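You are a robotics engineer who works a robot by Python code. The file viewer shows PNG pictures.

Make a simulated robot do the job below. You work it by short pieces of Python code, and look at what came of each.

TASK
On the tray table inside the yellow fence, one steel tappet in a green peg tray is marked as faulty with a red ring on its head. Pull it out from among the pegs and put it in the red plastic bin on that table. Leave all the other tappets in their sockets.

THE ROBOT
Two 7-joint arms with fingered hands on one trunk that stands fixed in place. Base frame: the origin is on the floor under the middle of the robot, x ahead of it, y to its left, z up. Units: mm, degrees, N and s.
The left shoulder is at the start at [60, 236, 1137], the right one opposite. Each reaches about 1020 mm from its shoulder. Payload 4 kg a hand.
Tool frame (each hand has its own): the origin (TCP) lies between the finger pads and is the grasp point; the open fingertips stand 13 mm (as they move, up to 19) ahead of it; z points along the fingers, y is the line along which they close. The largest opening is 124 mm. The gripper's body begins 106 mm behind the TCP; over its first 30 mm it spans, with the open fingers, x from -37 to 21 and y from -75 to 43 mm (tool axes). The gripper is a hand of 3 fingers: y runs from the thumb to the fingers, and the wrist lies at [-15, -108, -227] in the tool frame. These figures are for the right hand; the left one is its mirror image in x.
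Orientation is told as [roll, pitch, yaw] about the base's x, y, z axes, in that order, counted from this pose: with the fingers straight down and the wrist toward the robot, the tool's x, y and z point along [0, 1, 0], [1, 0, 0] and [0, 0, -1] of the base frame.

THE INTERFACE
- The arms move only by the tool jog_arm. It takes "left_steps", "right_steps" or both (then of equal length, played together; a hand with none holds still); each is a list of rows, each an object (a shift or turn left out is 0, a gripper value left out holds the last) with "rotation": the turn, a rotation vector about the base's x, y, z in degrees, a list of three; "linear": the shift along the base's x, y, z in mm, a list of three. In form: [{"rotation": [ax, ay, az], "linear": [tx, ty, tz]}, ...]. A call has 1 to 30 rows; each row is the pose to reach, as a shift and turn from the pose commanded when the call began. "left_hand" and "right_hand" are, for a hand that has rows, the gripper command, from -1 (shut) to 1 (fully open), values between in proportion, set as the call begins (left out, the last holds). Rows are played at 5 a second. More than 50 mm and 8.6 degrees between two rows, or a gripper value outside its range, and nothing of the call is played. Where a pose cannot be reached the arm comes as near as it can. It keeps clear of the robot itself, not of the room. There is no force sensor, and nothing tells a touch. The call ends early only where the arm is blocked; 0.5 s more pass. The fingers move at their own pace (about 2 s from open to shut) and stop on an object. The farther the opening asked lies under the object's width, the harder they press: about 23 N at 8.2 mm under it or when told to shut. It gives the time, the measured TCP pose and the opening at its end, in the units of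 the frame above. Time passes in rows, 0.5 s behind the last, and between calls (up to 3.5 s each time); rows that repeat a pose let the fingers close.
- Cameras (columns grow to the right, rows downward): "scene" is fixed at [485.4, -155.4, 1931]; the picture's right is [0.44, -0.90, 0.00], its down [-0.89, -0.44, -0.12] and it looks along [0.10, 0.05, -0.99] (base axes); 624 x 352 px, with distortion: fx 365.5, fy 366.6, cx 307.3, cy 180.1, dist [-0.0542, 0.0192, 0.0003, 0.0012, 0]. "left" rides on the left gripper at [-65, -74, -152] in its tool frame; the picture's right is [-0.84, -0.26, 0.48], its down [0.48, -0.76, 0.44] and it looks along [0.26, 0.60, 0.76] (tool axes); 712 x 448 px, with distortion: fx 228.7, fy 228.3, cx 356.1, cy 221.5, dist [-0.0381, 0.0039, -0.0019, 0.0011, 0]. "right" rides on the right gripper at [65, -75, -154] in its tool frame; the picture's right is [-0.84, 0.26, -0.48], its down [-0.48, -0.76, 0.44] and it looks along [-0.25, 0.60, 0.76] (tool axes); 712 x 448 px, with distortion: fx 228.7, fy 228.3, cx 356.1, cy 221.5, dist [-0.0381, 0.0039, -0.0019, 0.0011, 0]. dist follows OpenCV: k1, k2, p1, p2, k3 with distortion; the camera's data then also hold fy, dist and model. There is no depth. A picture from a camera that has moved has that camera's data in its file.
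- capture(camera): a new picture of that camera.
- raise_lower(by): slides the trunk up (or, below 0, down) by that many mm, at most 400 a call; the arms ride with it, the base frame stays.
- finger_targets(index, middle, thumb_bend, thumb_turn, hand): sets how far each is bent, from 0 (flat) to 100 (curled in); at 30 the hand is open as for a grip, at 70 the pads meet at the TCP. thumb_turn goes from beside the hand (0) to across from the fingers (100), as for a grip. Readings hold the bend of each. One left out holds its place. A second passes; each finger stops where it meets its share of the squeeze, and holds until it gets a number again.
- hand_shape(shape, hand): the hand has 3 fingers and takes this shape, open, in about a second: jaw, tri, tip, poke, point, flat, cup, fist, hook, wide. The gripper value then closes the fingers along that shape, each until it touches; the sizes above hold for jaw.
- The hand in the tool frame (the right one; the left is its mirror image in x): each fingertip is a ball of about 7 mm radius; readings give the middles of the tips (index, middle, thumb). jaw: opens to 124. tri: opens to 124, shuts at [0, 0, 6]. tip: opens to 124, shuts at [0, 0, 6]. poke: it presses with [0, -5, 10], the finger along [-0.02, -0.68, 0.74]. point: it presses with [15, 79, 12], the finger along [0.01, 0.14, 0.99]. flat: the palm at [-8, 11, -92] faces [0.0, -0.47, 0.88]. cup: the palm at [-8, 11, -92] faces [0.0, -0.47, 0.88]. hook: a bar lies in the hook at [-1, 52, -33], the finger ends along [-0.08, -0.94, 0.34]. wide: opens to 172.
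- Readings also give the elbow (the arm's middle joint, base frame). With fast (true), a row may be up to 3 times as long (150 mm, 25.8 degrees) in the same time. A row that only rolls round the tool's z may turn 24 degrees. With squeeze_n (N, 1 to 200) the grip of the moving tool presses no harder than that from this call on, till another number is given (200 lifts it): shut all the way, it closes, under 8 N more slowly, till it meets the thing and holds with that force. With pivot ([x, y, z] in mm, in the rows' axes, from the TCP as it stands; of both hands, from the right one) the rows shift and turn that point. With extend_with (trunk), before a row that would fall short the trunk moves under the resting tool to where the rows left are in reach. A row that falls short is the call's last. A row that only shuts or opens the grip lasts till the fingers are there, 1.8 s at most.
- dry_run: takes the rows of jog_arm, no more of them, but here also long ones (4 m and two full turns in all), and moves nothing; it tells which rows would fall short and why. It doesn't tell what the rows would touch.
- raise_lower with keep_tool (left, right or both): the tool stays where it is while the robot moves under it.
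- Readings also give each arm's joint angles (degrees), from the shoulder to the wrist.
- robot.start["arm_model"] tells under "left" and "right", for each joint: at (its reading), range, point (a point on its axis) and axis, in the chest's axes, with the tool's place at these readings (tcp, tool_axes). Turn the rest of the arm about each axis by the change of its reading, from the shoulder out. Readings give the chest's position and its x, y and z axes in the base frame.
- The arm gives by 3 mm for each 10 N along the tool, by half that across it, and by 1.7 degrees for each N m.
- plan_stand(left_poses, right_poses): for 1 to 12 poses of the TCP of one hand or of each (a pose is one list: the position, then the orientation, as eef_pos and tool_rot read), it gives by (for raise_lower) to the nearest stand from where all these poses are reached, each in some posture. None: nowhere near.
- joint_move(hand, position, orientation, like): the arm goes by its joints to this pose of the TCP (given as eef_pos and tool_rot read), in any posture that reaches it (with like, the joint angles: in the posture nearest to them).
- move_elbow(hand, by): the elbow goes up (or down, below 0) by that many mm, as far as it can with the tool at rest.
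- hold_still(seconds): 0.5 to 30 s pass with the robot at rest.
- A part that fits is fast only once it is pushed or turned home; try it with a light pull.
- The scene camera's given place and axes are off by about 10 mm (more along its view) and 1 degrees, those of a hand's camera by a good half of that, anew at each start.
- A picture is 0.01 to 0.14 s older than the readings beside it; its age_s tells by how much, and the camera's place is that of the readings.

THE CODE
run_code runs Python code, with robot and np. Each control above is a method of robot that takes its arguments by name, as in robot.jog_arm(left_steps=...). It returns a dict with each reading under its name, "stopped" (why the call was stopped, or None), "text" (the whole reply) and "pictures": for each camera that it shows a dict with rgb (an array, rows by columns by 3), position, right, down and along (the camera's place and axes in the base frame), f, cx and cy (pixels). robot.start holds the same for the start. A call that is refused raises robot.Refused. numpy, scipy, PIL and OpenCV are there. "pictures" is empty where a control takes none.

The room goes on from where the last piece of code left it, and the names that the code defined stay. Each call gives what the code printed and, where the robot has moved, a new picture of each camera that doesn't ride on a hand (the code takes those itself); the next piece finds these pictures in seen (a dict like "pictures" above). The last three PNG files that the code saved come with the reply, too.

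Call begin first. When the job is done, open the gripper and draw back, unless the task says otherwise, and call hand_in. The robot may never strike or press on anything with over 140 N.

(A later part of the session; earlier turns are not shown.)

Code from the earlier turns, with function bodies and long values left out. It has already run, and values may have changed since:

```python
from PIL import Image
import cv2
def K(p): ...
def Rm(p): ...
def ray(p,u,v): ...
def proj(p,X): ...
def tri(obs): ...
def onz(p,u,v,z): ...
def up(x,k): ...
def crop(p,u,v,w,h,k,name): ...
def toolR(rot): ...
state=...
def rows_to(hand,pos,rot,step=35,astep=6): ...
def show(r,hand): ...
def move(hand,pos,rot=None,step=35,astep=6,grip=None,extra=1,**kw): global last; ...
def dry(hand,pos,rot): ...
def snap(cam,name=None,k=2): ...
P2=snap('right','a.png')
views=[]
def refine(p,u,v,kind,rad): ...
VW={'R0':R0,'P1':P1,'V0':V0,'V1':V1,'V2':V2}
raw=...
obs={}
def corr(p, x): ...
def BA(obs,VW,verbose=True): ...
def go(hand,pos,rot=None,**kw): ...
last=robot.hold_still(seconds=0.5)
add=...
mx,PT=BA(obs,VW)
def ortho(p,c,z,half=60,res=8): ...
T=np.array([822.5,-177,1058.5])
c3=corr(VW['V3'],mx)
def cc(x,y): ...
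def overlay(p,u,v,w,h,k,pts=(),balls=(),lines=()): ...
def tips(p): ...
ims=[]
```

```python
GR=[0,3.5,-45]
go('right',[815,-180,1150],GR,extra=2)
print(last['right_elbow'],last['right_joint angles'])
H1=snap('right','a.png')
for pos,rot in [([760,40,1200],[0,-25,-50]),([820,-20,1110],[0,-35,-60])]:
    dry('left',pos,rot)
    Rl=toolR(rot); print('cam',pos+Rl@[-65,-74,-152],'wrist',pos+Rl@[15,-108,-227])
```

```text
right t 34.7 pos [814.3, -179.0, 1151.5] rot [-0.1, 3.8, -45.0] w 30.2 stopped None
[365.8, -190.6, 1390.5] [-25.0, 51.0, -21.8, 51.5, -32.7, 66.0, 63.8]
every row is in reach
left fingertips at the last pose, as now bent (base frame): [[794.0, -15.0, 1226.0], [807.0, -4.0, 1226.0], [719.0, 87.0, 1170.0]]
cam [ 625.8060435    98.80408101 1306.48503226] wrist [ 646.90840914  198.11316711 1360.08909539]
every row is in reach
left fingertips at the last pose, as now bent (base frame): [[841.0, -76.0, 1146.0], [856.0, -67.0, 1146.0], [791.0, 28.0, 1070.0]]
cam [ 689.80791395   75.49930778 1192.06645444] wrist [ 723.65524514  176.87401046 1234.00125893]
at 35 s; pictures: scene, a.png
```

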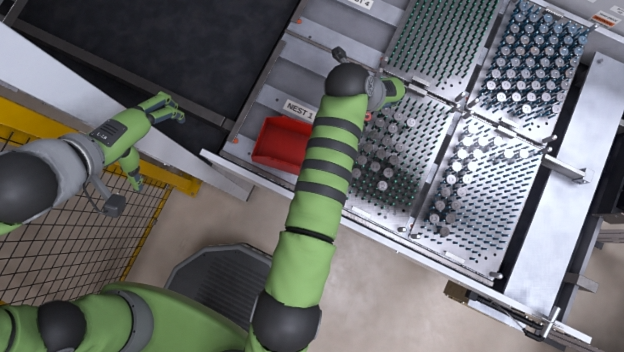

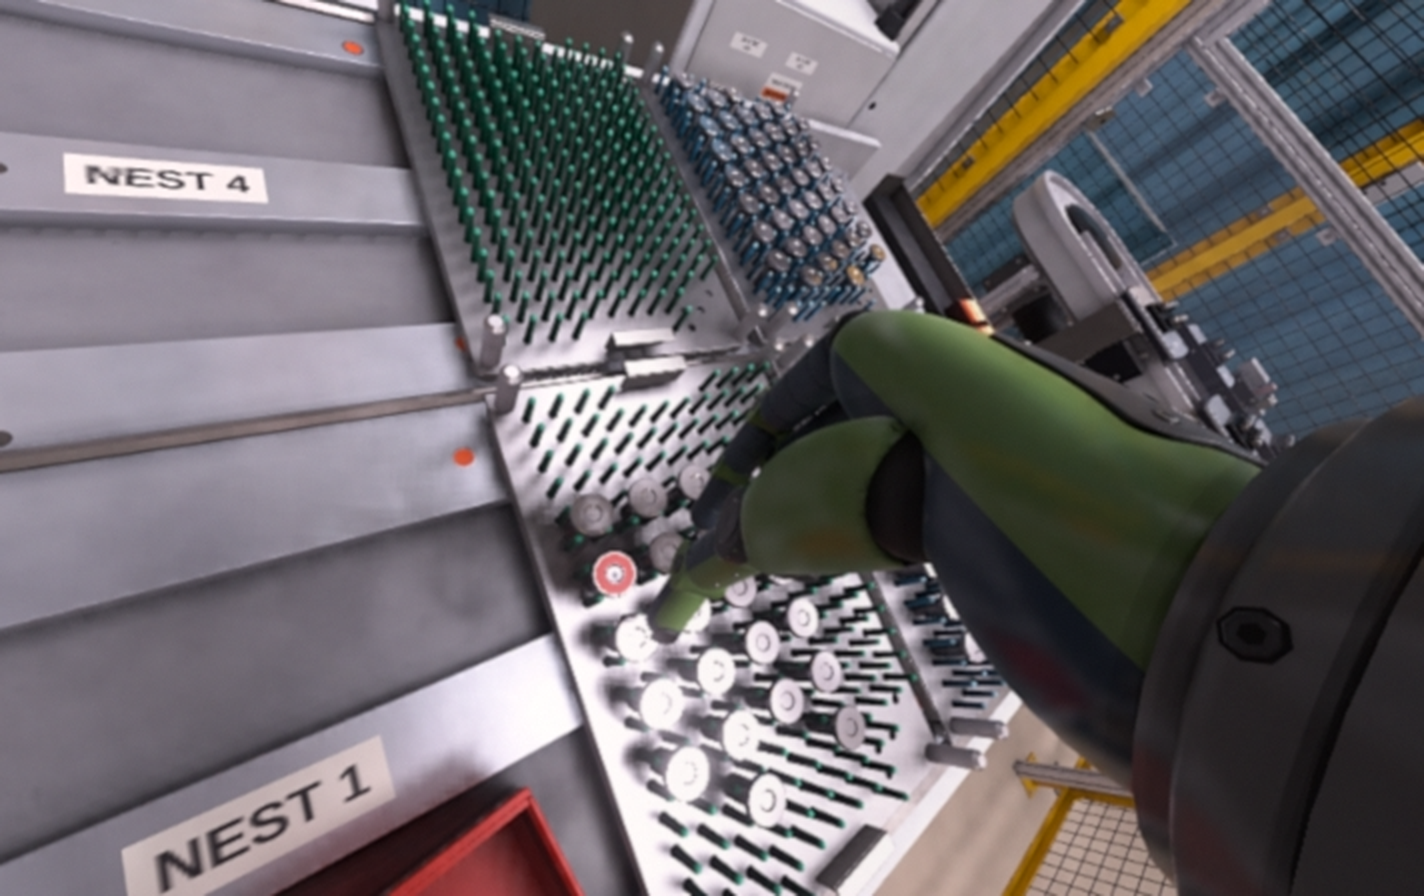

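```python
def circ(c,r,z): 
    t=np.linspace(0,2*np.pi,60); return np.stack([c[0]+r*np.cos(t),c[1]+r*np.sin(t),np.full(60,z)],1)
ims=[]
for k,c in [('V3',PT['T30']),('V3',PT['T41']),('V5',PT['T11']),('V3',PT['ring'])]:
    q=corr(VW[k],mx); uv=proj(q,[c[0],c[1],1045])[0]
    a=overlay(q,*uv,60,50,7); 
    b=overlay(q,*uv,60,50,7,lines=[circ(c,12.3,1058.5),circ(c,12.3,1052.5),circ(c,8,1020)])
    a=(255*(a/255.)**0.6).astype(np.uint8)
    ims.append(np.vstack([a,b]))
Image.fromarray(np.hstack(ims)).save('a.png')
q=corr(H1,mx); u,v=refine(H1,up(614,2),up(573,2),'red',16); print(onz(q,u,v,1058.8))
```

```text
[ 821.46276458 -176.73538549 1058.8       ]
at 35 s; pictures: a.png
```

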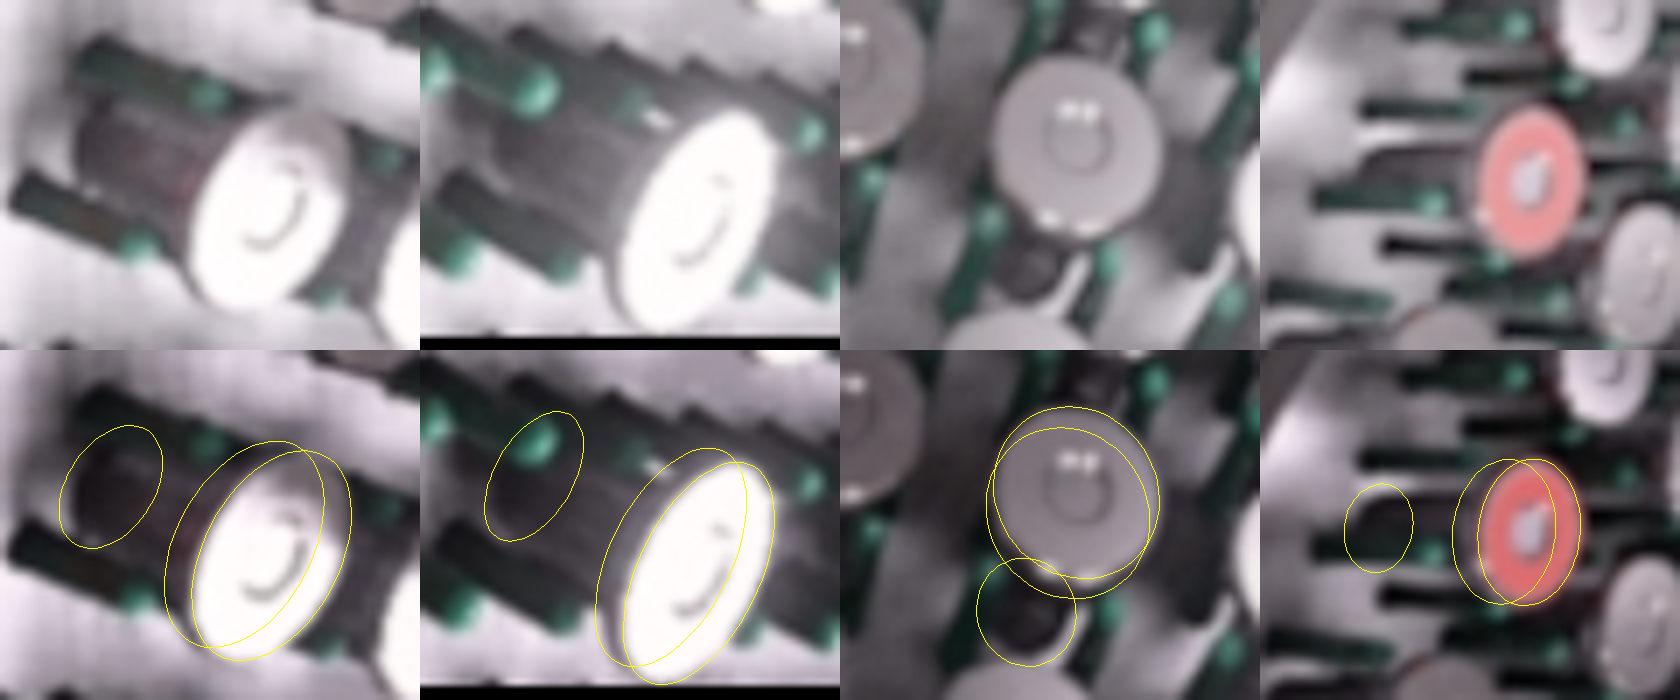

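```python
def tips_now(r=None):
    r=r or last
    return np.array(r['right_eef_pos'])+(toolR(r['right_tool_rot'])@np.array(r['right_fingertips']).T).T
T=np.array([822.2,-176.9,1058.7])
def look(name,target=None,w=110,k=8):
    p=snap('right'); q=corr(p,mx); t=tips(p); uv=proj(q,t[[0,2]].mean(0))[0]
    a=overlay(q,*uv,w,w,k)
    b=overlay(q,*uv,w,w,k,balls=[(t[0],7),(t[2],7)],lines=[circ(T,12.3,T[2])])
    Image.fromarray(np.hstack([a,b])).save(name); 
    print('index',t[0].round(1),'thumb',t[2].round(1),'mid',t[[0,2]].mean(0).round(1))
    return p
go('right',[822.5,-177,1105],GR,step=20,extra=2)
H2=look('a.png')
go('right',[822.5,-177,1082],GR,step=10,extra=2)
H3=look('b.png')
Lq=snap('left'); crop(Lq,493,110,130,130,8,'c.png')
```

```text
right t 35.8 pos [820.4, -176.2, 1104.9] rot [-0.1, 3.8, -45.0] w 30.2 stopped None
index [ 836.4 -192.4 1098.1] thumb [ 805.4 -159.1 1098.7] mid [ 820.9 -175.8 1098.4]
right t 36.9 pos [820.2, -176.7, 1080.8] rot [-0.1, 3.8, -45.0] w 30.2 stopped None
index [ 836.2 -192.9 1074. ] thumb [ 805.2 -159.6 1074.6] mid [ 820.7 -176.3 1074.3]
at 37 s; pictures: scene, a.png, b.png, c.png
```

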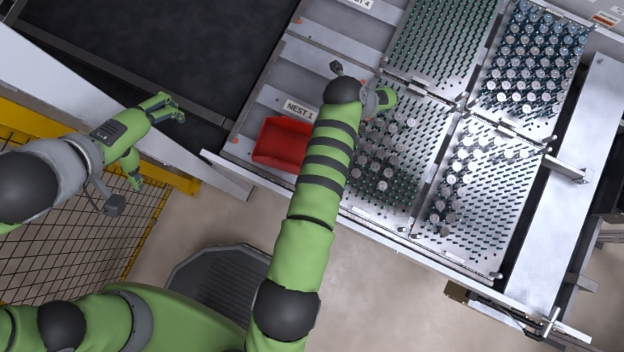

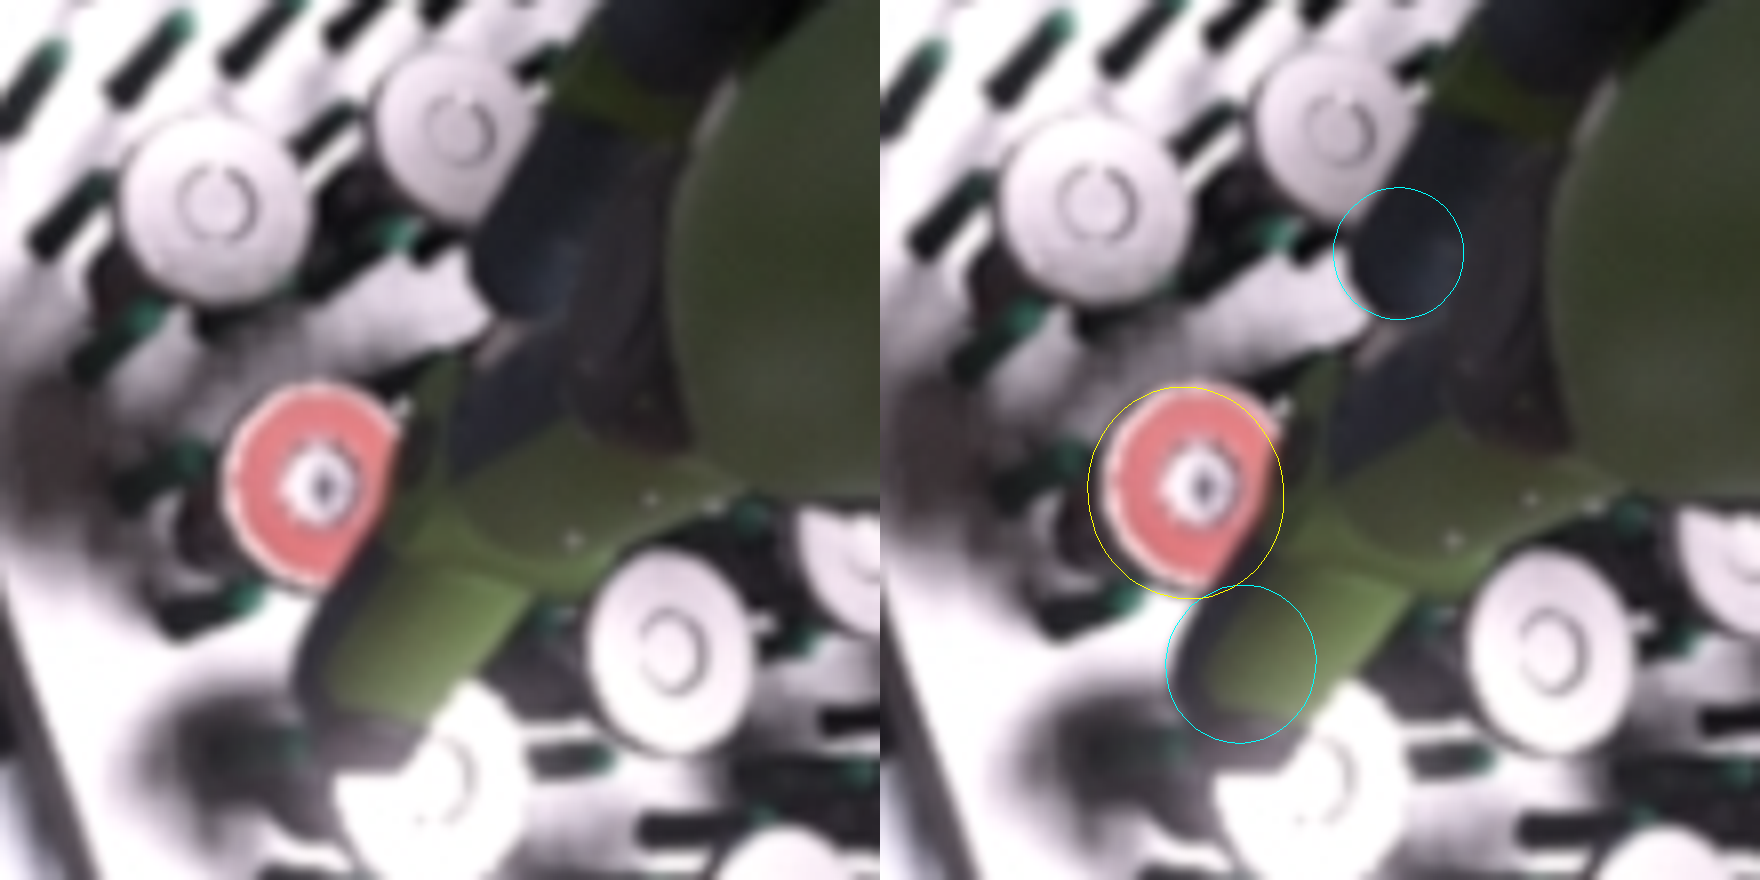

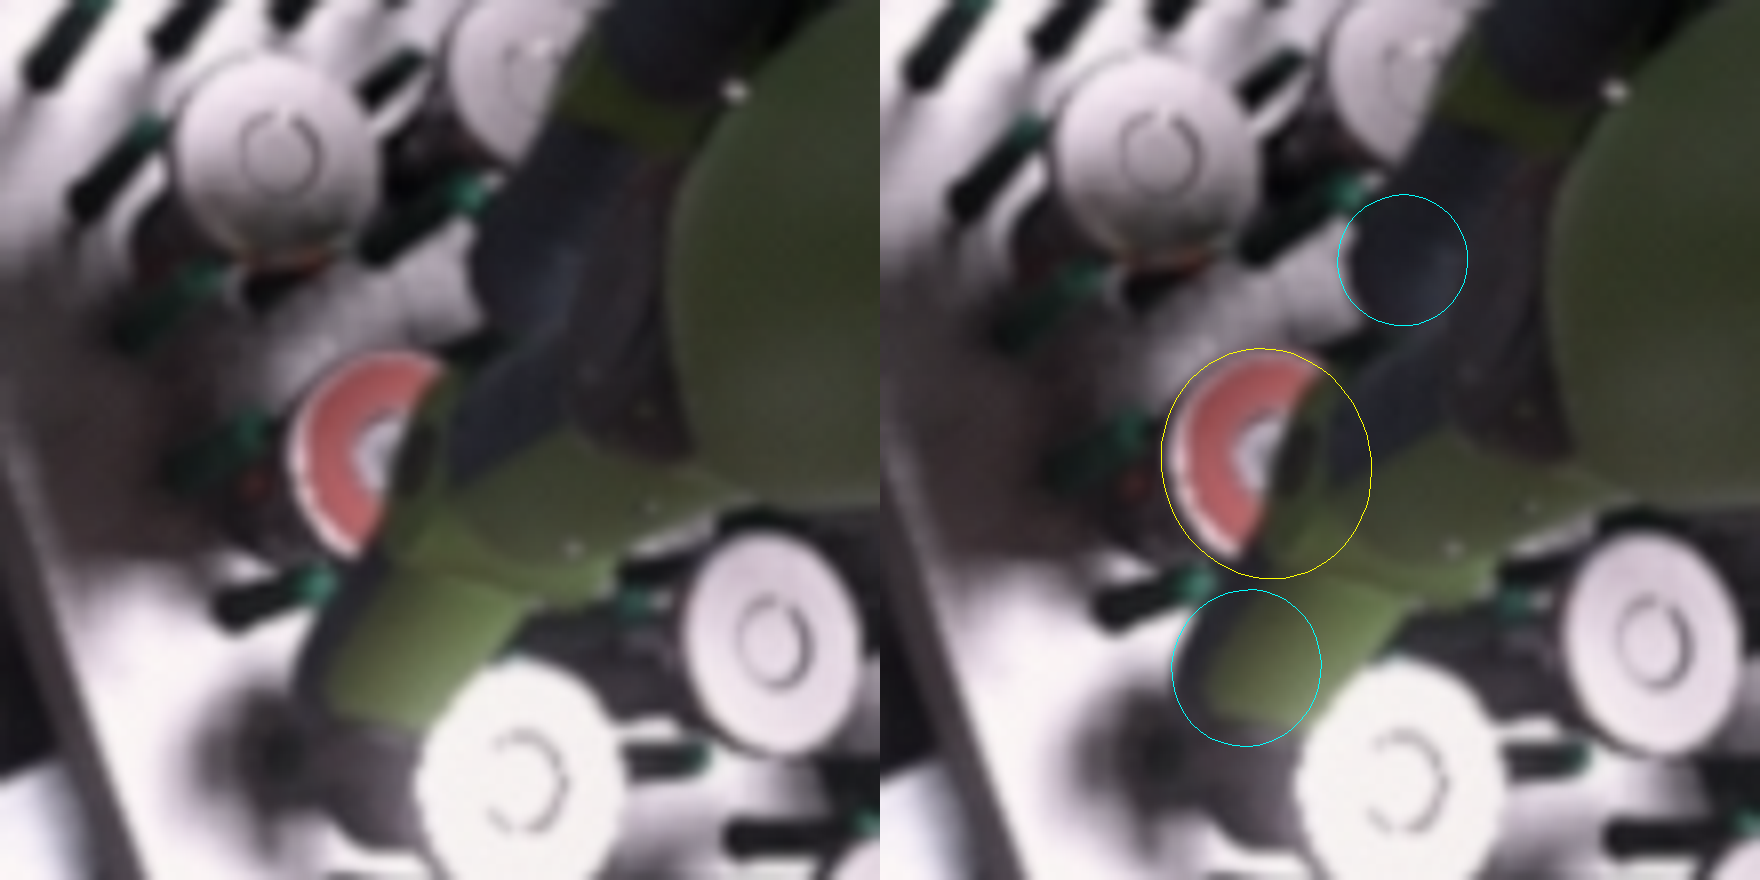

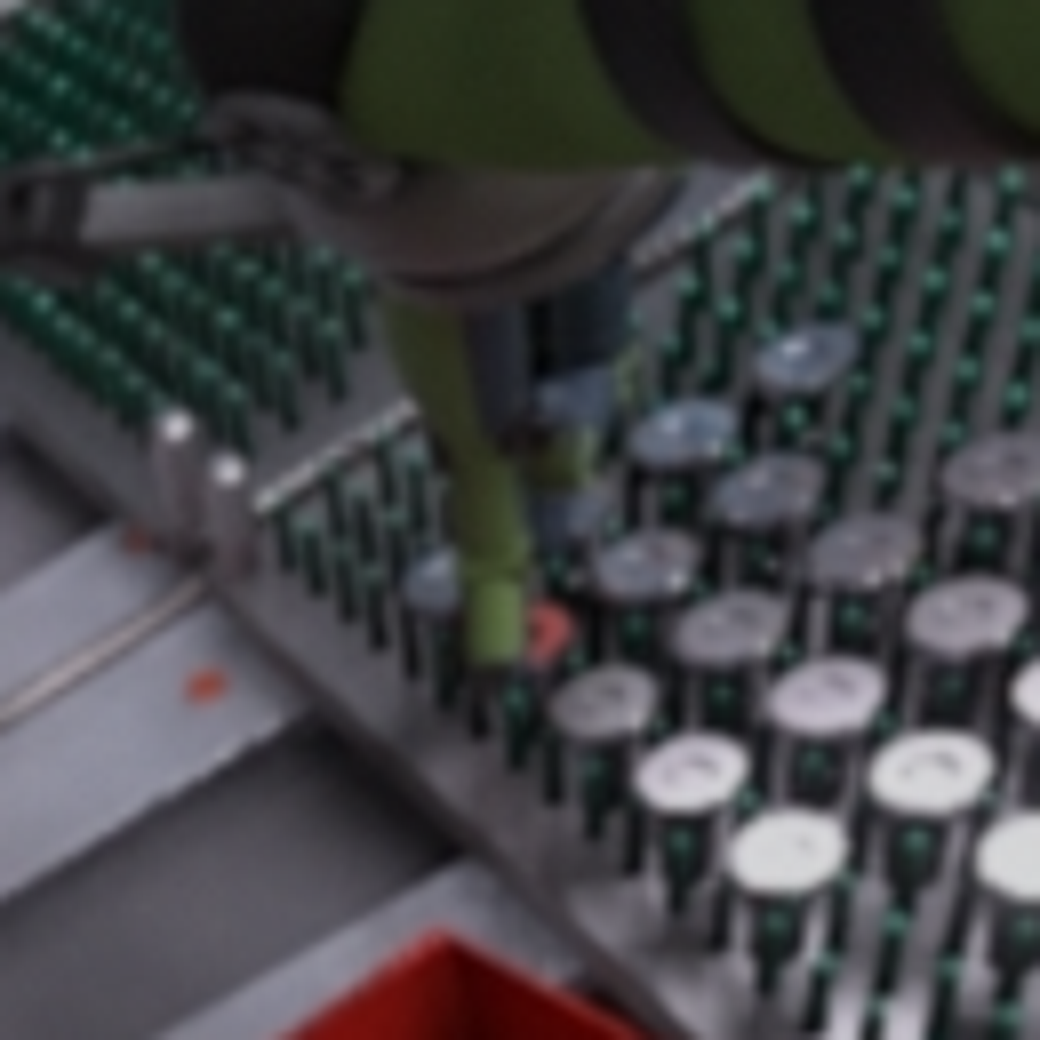

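```python
def cropxy(p,x,y,w=110,k=8):
    q=corr(p,mx); t=tips(p); uv=proj(q,t[[0,2]].mean(0))[0]
    return int(uv[0]-w/2)+up(x,k),int(uv[1]-w/2)+up(y,k)
for p,d in [(H2,{'ring':(319,483),'Tp10':(217,205),'Tp11':(460,130),'T11':(673,650),'T10':(433,780)}),(H3,{'ring':(395,460),'Tp10':(279,155),'T10':(522,783),'T11':(775,642)})]:
    for n,xy in d.items():
        print(n,onz(corr(p,mx),*cropxy(p,*xy),1058.5).round(1),PT[n].round(1))
    print()
```

```text
ring [ 822.5 -178.6 1058.5] [ 822.5 -177.  1059.3]
Tp10 [ 858.2 -179.  1058.5] [ 858.6 -177.6 1057.6]
Tp11 [ 858.2 -215.2 1058.5] [ 858.1 -213.2 1059. ]
T11 [ 786.3 -215.  1058.5] [ 786.9 -212.9 1057.5]
T10 [ 786.4 -178.7 1058.5] [ 786.4 -176.6 1058.8]

ring [ 822.  -177.7 1058.5] [ 822.5 -177.  1059.3]
Tp10 [ 858.  -178.  1058.5] [ 858.6 -177.6 1057.6]
T10 [ 786.2 -177.7 1058.5] [ 786.4 -176.6 1058.8]
T11 [ 786.1 -214.  1058.5] [ 786.9 -212.9 1057.5]
at 37 s; pictures: none, as the robot has not moved
```

```python
T=np.array([822.1,-177.8,1058.7])
go('right',[823.8,-178.5,1070],GR,step=4,extra=2)
H4=look('a.png')
dz=1055.5-tips(H4)[[0,2],2].mean(); print(dz)
go('right',[823.8,-178.5,1070+float(np.clip(dz,-8,-5))],GR,step=2,extra=2)
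H5=look('b.png')
print(last['right_fingertips'])
Lq=snap('left'); crop(Lq,493,120,80,80,12,'c.png')
```

```text
right t 38.2 pos [821.5, -176.9, 1068.7] rot [0.0, 3.8, -45.0] w 30.2 stopped None
index [ 837.5 -193.1 1061.9] thumb [ 806.5 -159.8 1062.5] mid [ 822.  -176.5 1062.2]
-6.681153505901648
right t 39.5 pos [823.2, -178.3, 1062.1] rot [-0.1, 3.8, -45.0] w 30.2 stopped None
index [ 839.2 -194.5 1055.3] thumb [ 808.2 -161.2 1055.9] mid [ 823.7 -177.9 1055.6]
[[-0.1, 23.2, 5.3], [-9.3, -9.1, -59.1], [1.5, -22.2, 7.7]]
at 40 s; pictures: scene, a.png, b.png, c.png
```

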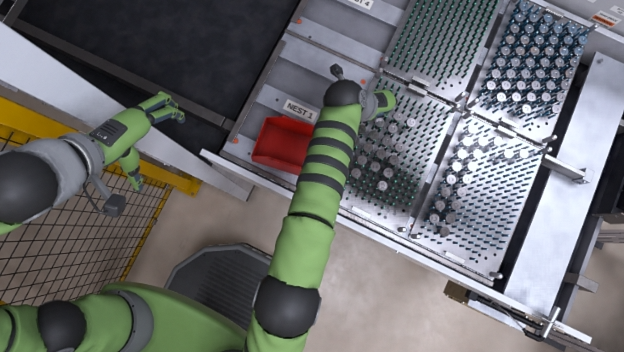

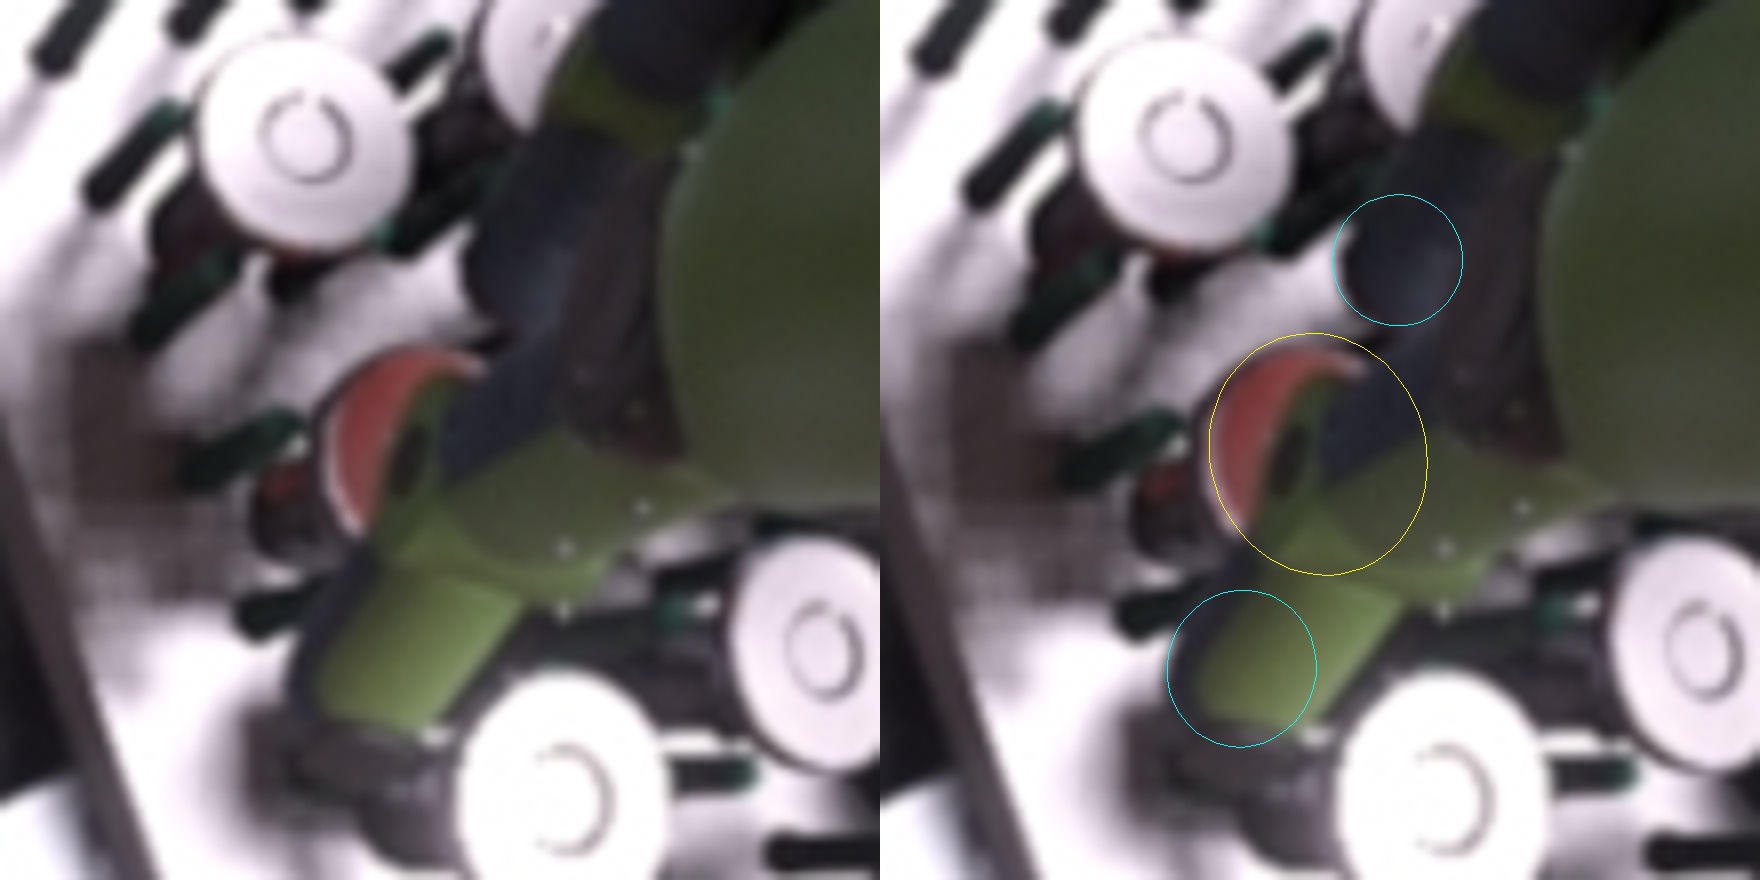

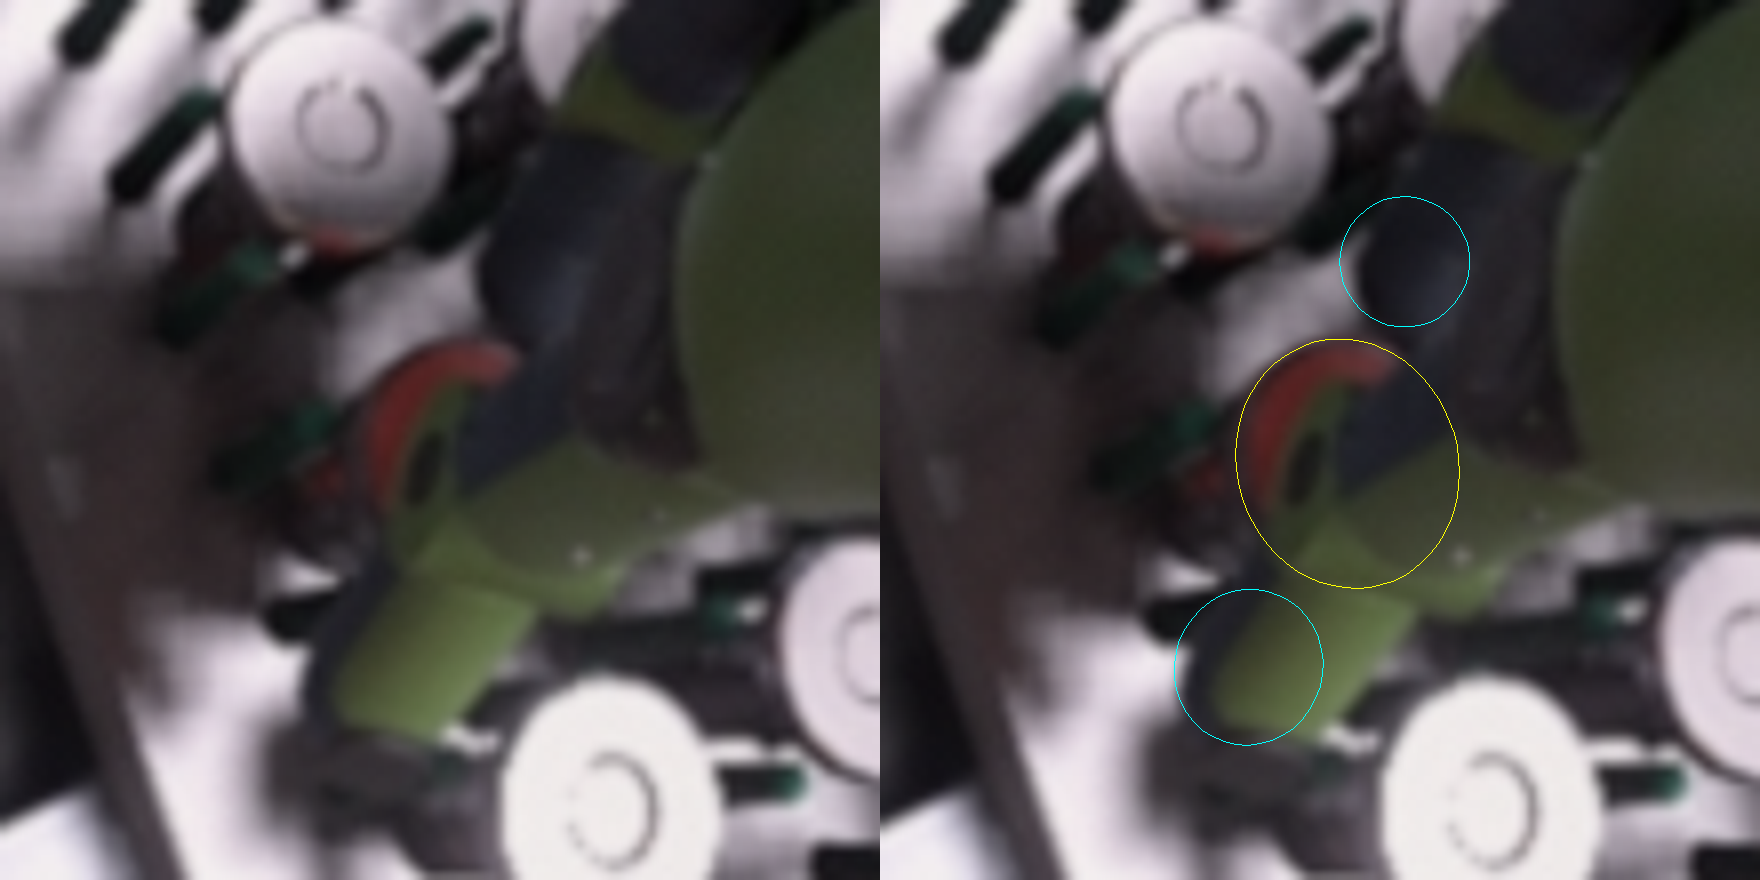

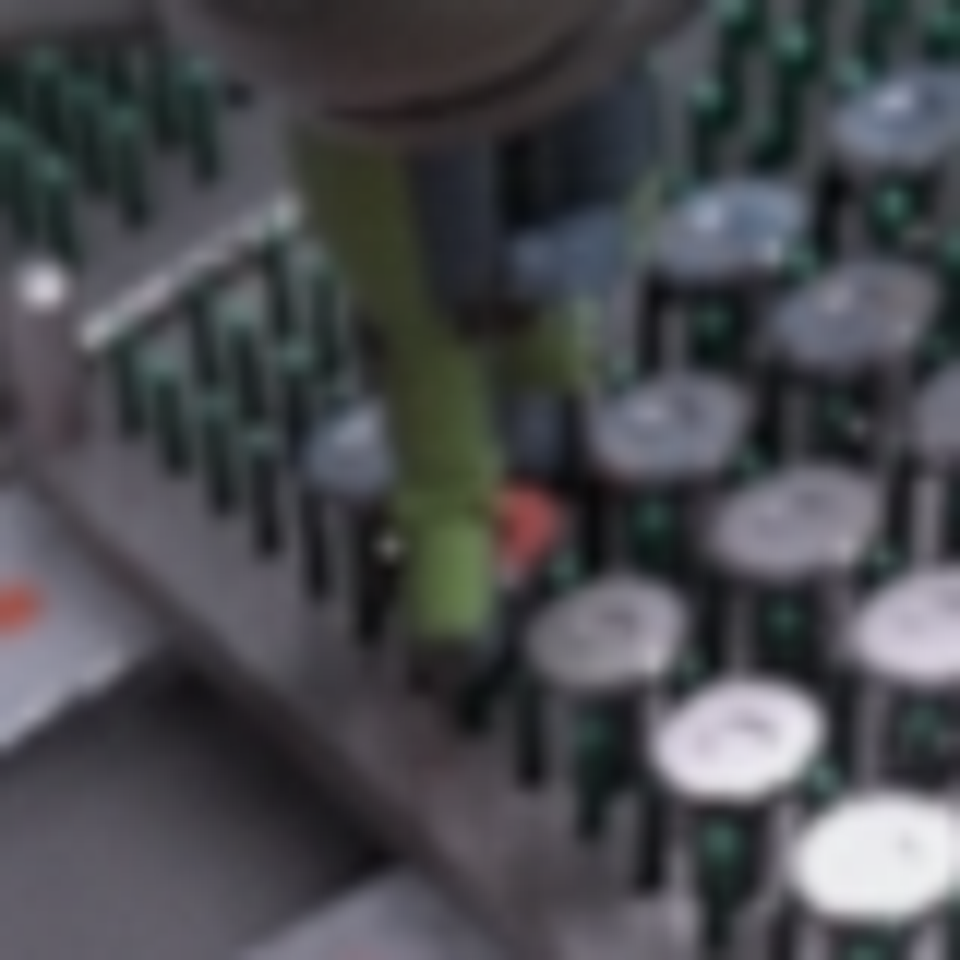

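```python
q=corr(H5,mx)
a=onz(q,*cropxy(H5,342,127),1058.5); b=onz(q,*cropxy(H5,612,810),1058.5); m=(a+b)/2
off=m-tips(H5)[[0,2]].mean(0); print(a,b,'offset in tool axes',toolR(GR).T@off)
tgt=state['right'][0]+np.array([np.clip(off[0],-1.5,1.5)*0.7,np.clip(off[1],-1.5,1.5)*0.7,-0.3])
go('right',tgt,GR,extra=2)
move('right',tgt,GR,grip=-1,extra=8,squeeze_n=12)
print(last['right_fingertips'],last['right_bend'])
H6=look('a.png')
```

```text
[ 858.43358034 -178.36143746 1058.5       ] [ 786.31465895 -178.06244327 1058.5       ] offset in tool axes [-1.21037233 -0.89122606 -2.87100261]
right t 40.2 pos [821.1, -177.8, 1062.5] rot [-0.1, 3.8, -45.0] w 30.2 stopped None
right t 42.6 pos [820.2, -177.3, 1063.3] rot [-0.1, 3.8, -45.0] w 22.1 stopped None
[[0.3, 18.5, 5.3], [-8.4, -9.9, -63.0], [0.3, -16.8, 7.8]] [63.0, 96.0, 64.0, 100.0]
index [ 833.2 -189.9 1056.8] thumb [ 808.2 -164.9 1056.6] mid [ 820.7 -177.4 1056.7]
at 43 s; pictures: scene, a.png
```

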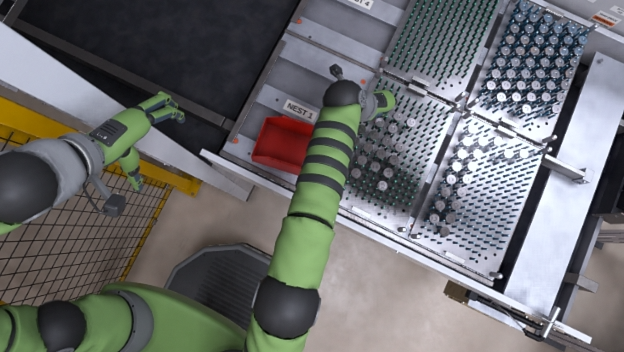

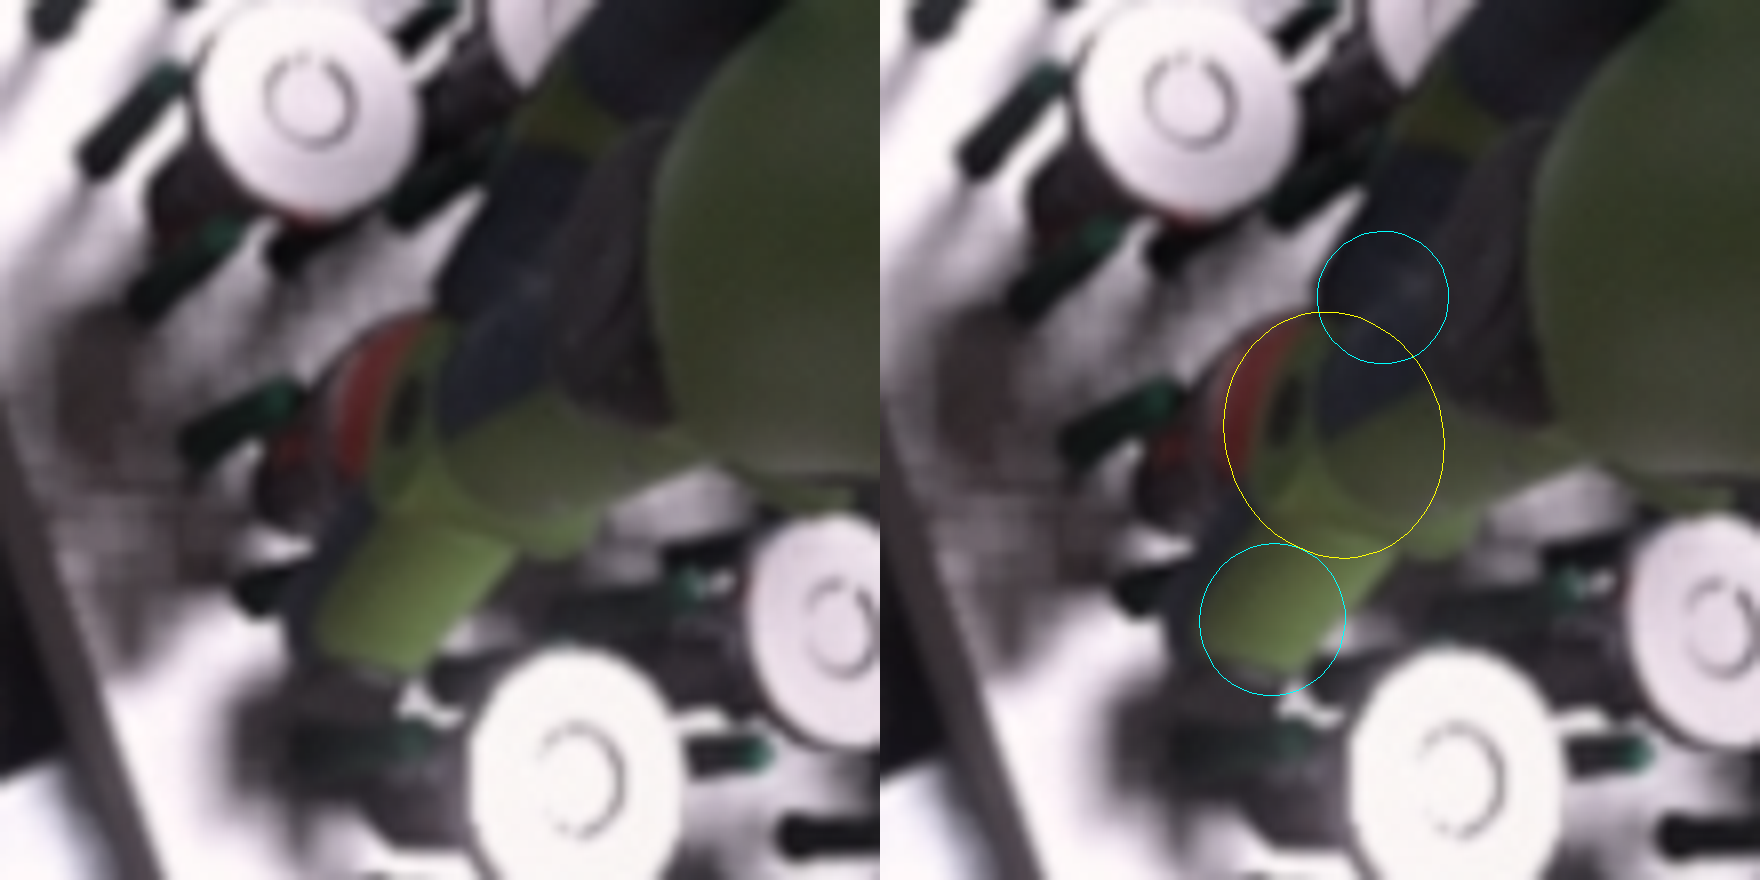

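```python
go('right',tgt+[0,0,14],GR,step=2.5,extra=4)
print(last['right_fingertips'],last['right_bend'])
T=T+[0,0,14]
H7=look('a.png')
Lq=snap('left'); crop(Lq,493,120,80,80,12,'c.png')
```

```text
right t 45.2 pos [820.4, -177.6, 1076.2] rot [-0.1, 3.8, -45.0] w 0.1 stopped None
[[-0.7, 5.7, 5.3], [-8.3, -8.8, -63.0], [1.7, -3.0, 7.1]] [70.0, 95.0, 71.0, 100.0]
index [ 823.7 -181.9 1070.5] thumb [ 819.1 -174.  1069.3] mid [ 821.4 -177.9 1069.9]
at 45 s; pictures: scene, a.png, c.png
```

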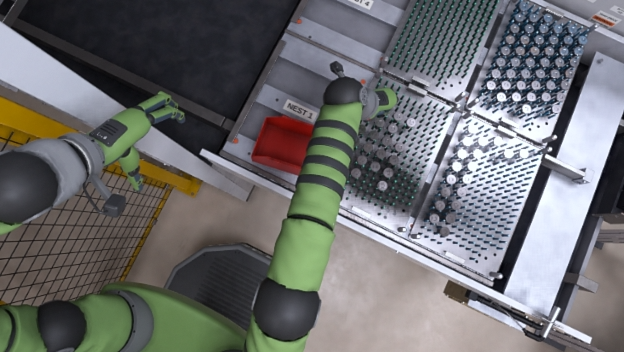

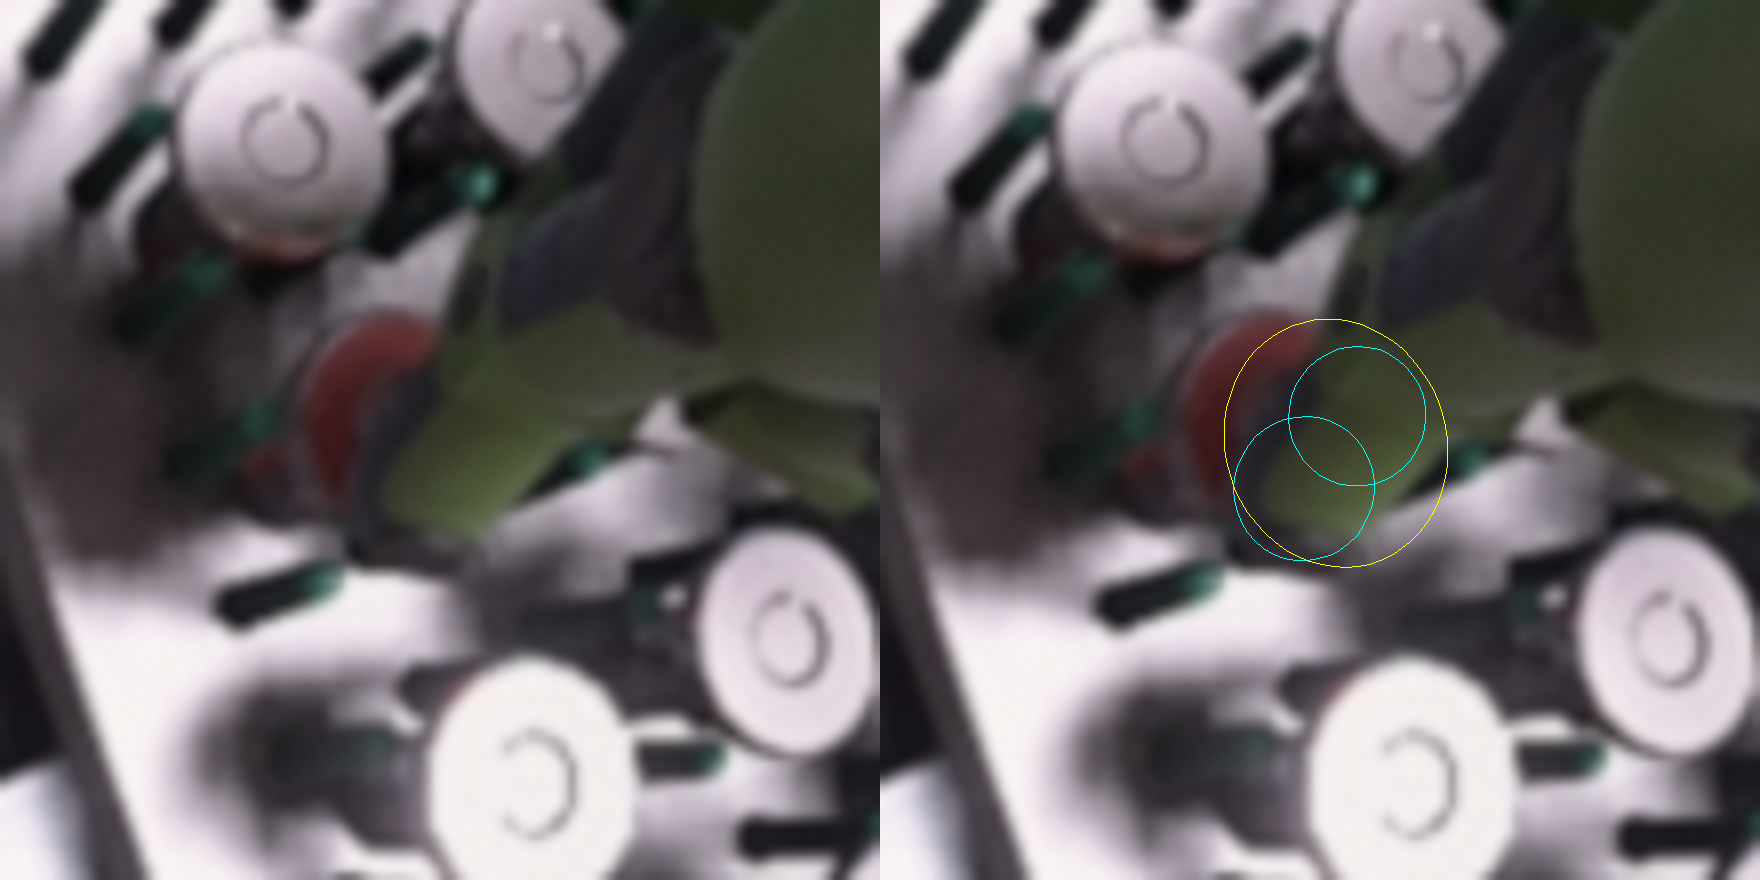

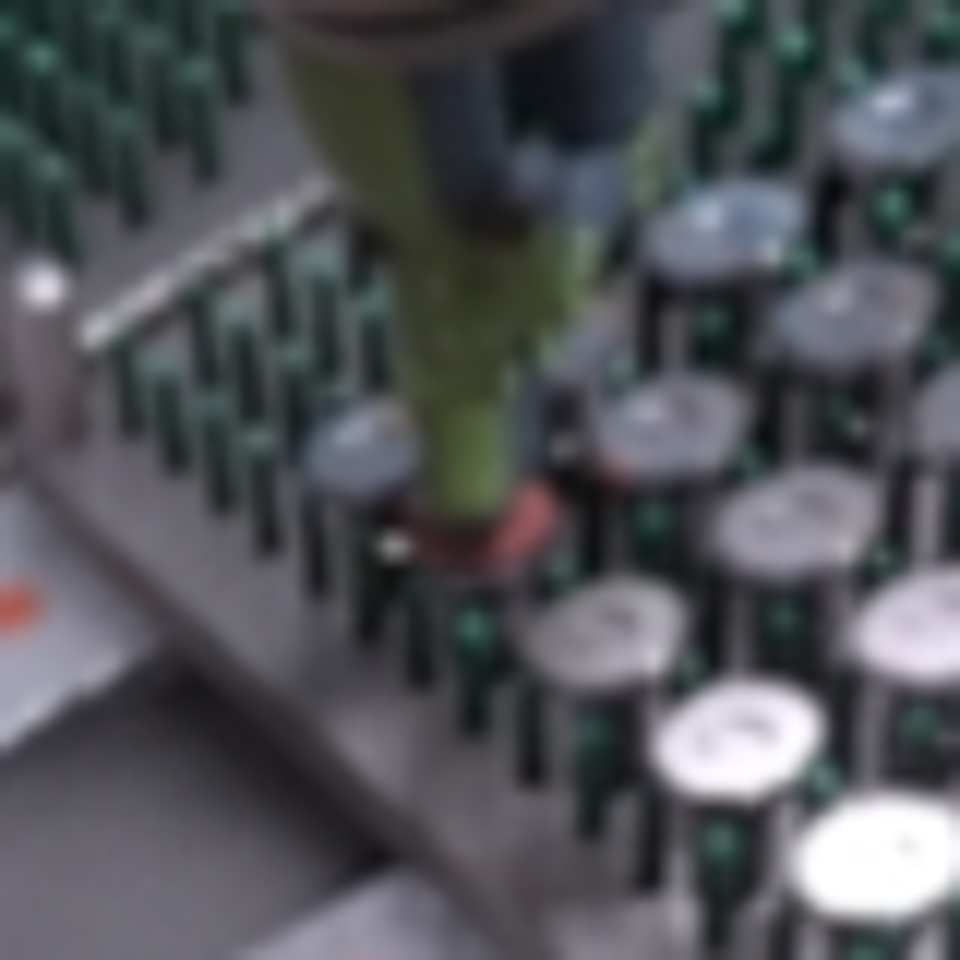

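```python
T=np.array([822.2,-177.8,1058.7])
go('right',[822.5,-177,1100],GR,step=10,extra=1)
go('right',[800,-205,1115],GR,step=15,extra=4,grip=-0.5)
H8=snap('right'); q=corr(H8,mx)
go('right',[812,-150,1105],[-40,0,-10],step=15,astep=5,extra=4)
H9=snap('right'); q9=corr(H9,mx)
def pegs(c,z): return [np.array([c[0]+a,c[1]+b,z]) for a in(-9,9) for b in(-9,9)]
ims=[]
for qq in (q,q9):
    uv=proj(qq,T-[0,0,10])[0]
    a=overlay(qq,*uv,100,100,8); a=(255*(a/255.)**0.7).astype(np.uint8)
    b=overlay(qq,*uv,100,100,8,pts=pegs(T,1048)+pegs(T,1017),lines=[circ(T,12.3,T[2]),circ(T,12.3,T[2]-4)])
    ims.append(np.hstack([a,b])); print(int(uv[0]-50),int(uv[1]-50))
Image.fromarray(ims[0]).save('a.png');Image.fromarray(ims[1]).save('b.png')
```

```text
right t 46.3 pos [821.7, -176.0, 1098.1] rot [0.0, 3.8, -45.0] w 0.1 stopped None
right t 47.8 pos [798.7, -205.1, 1114.6] rot [-0.1, 3.8, -45.0] w 30.3 stopped None
right t 51.6 pos [809.3, -148.9, 1104.8] rot [-39.9, 0.2, -9.9] w 30.3 stopped None
237 226
261 221
at 52 s; pictures: scene, a.png, b.png
```

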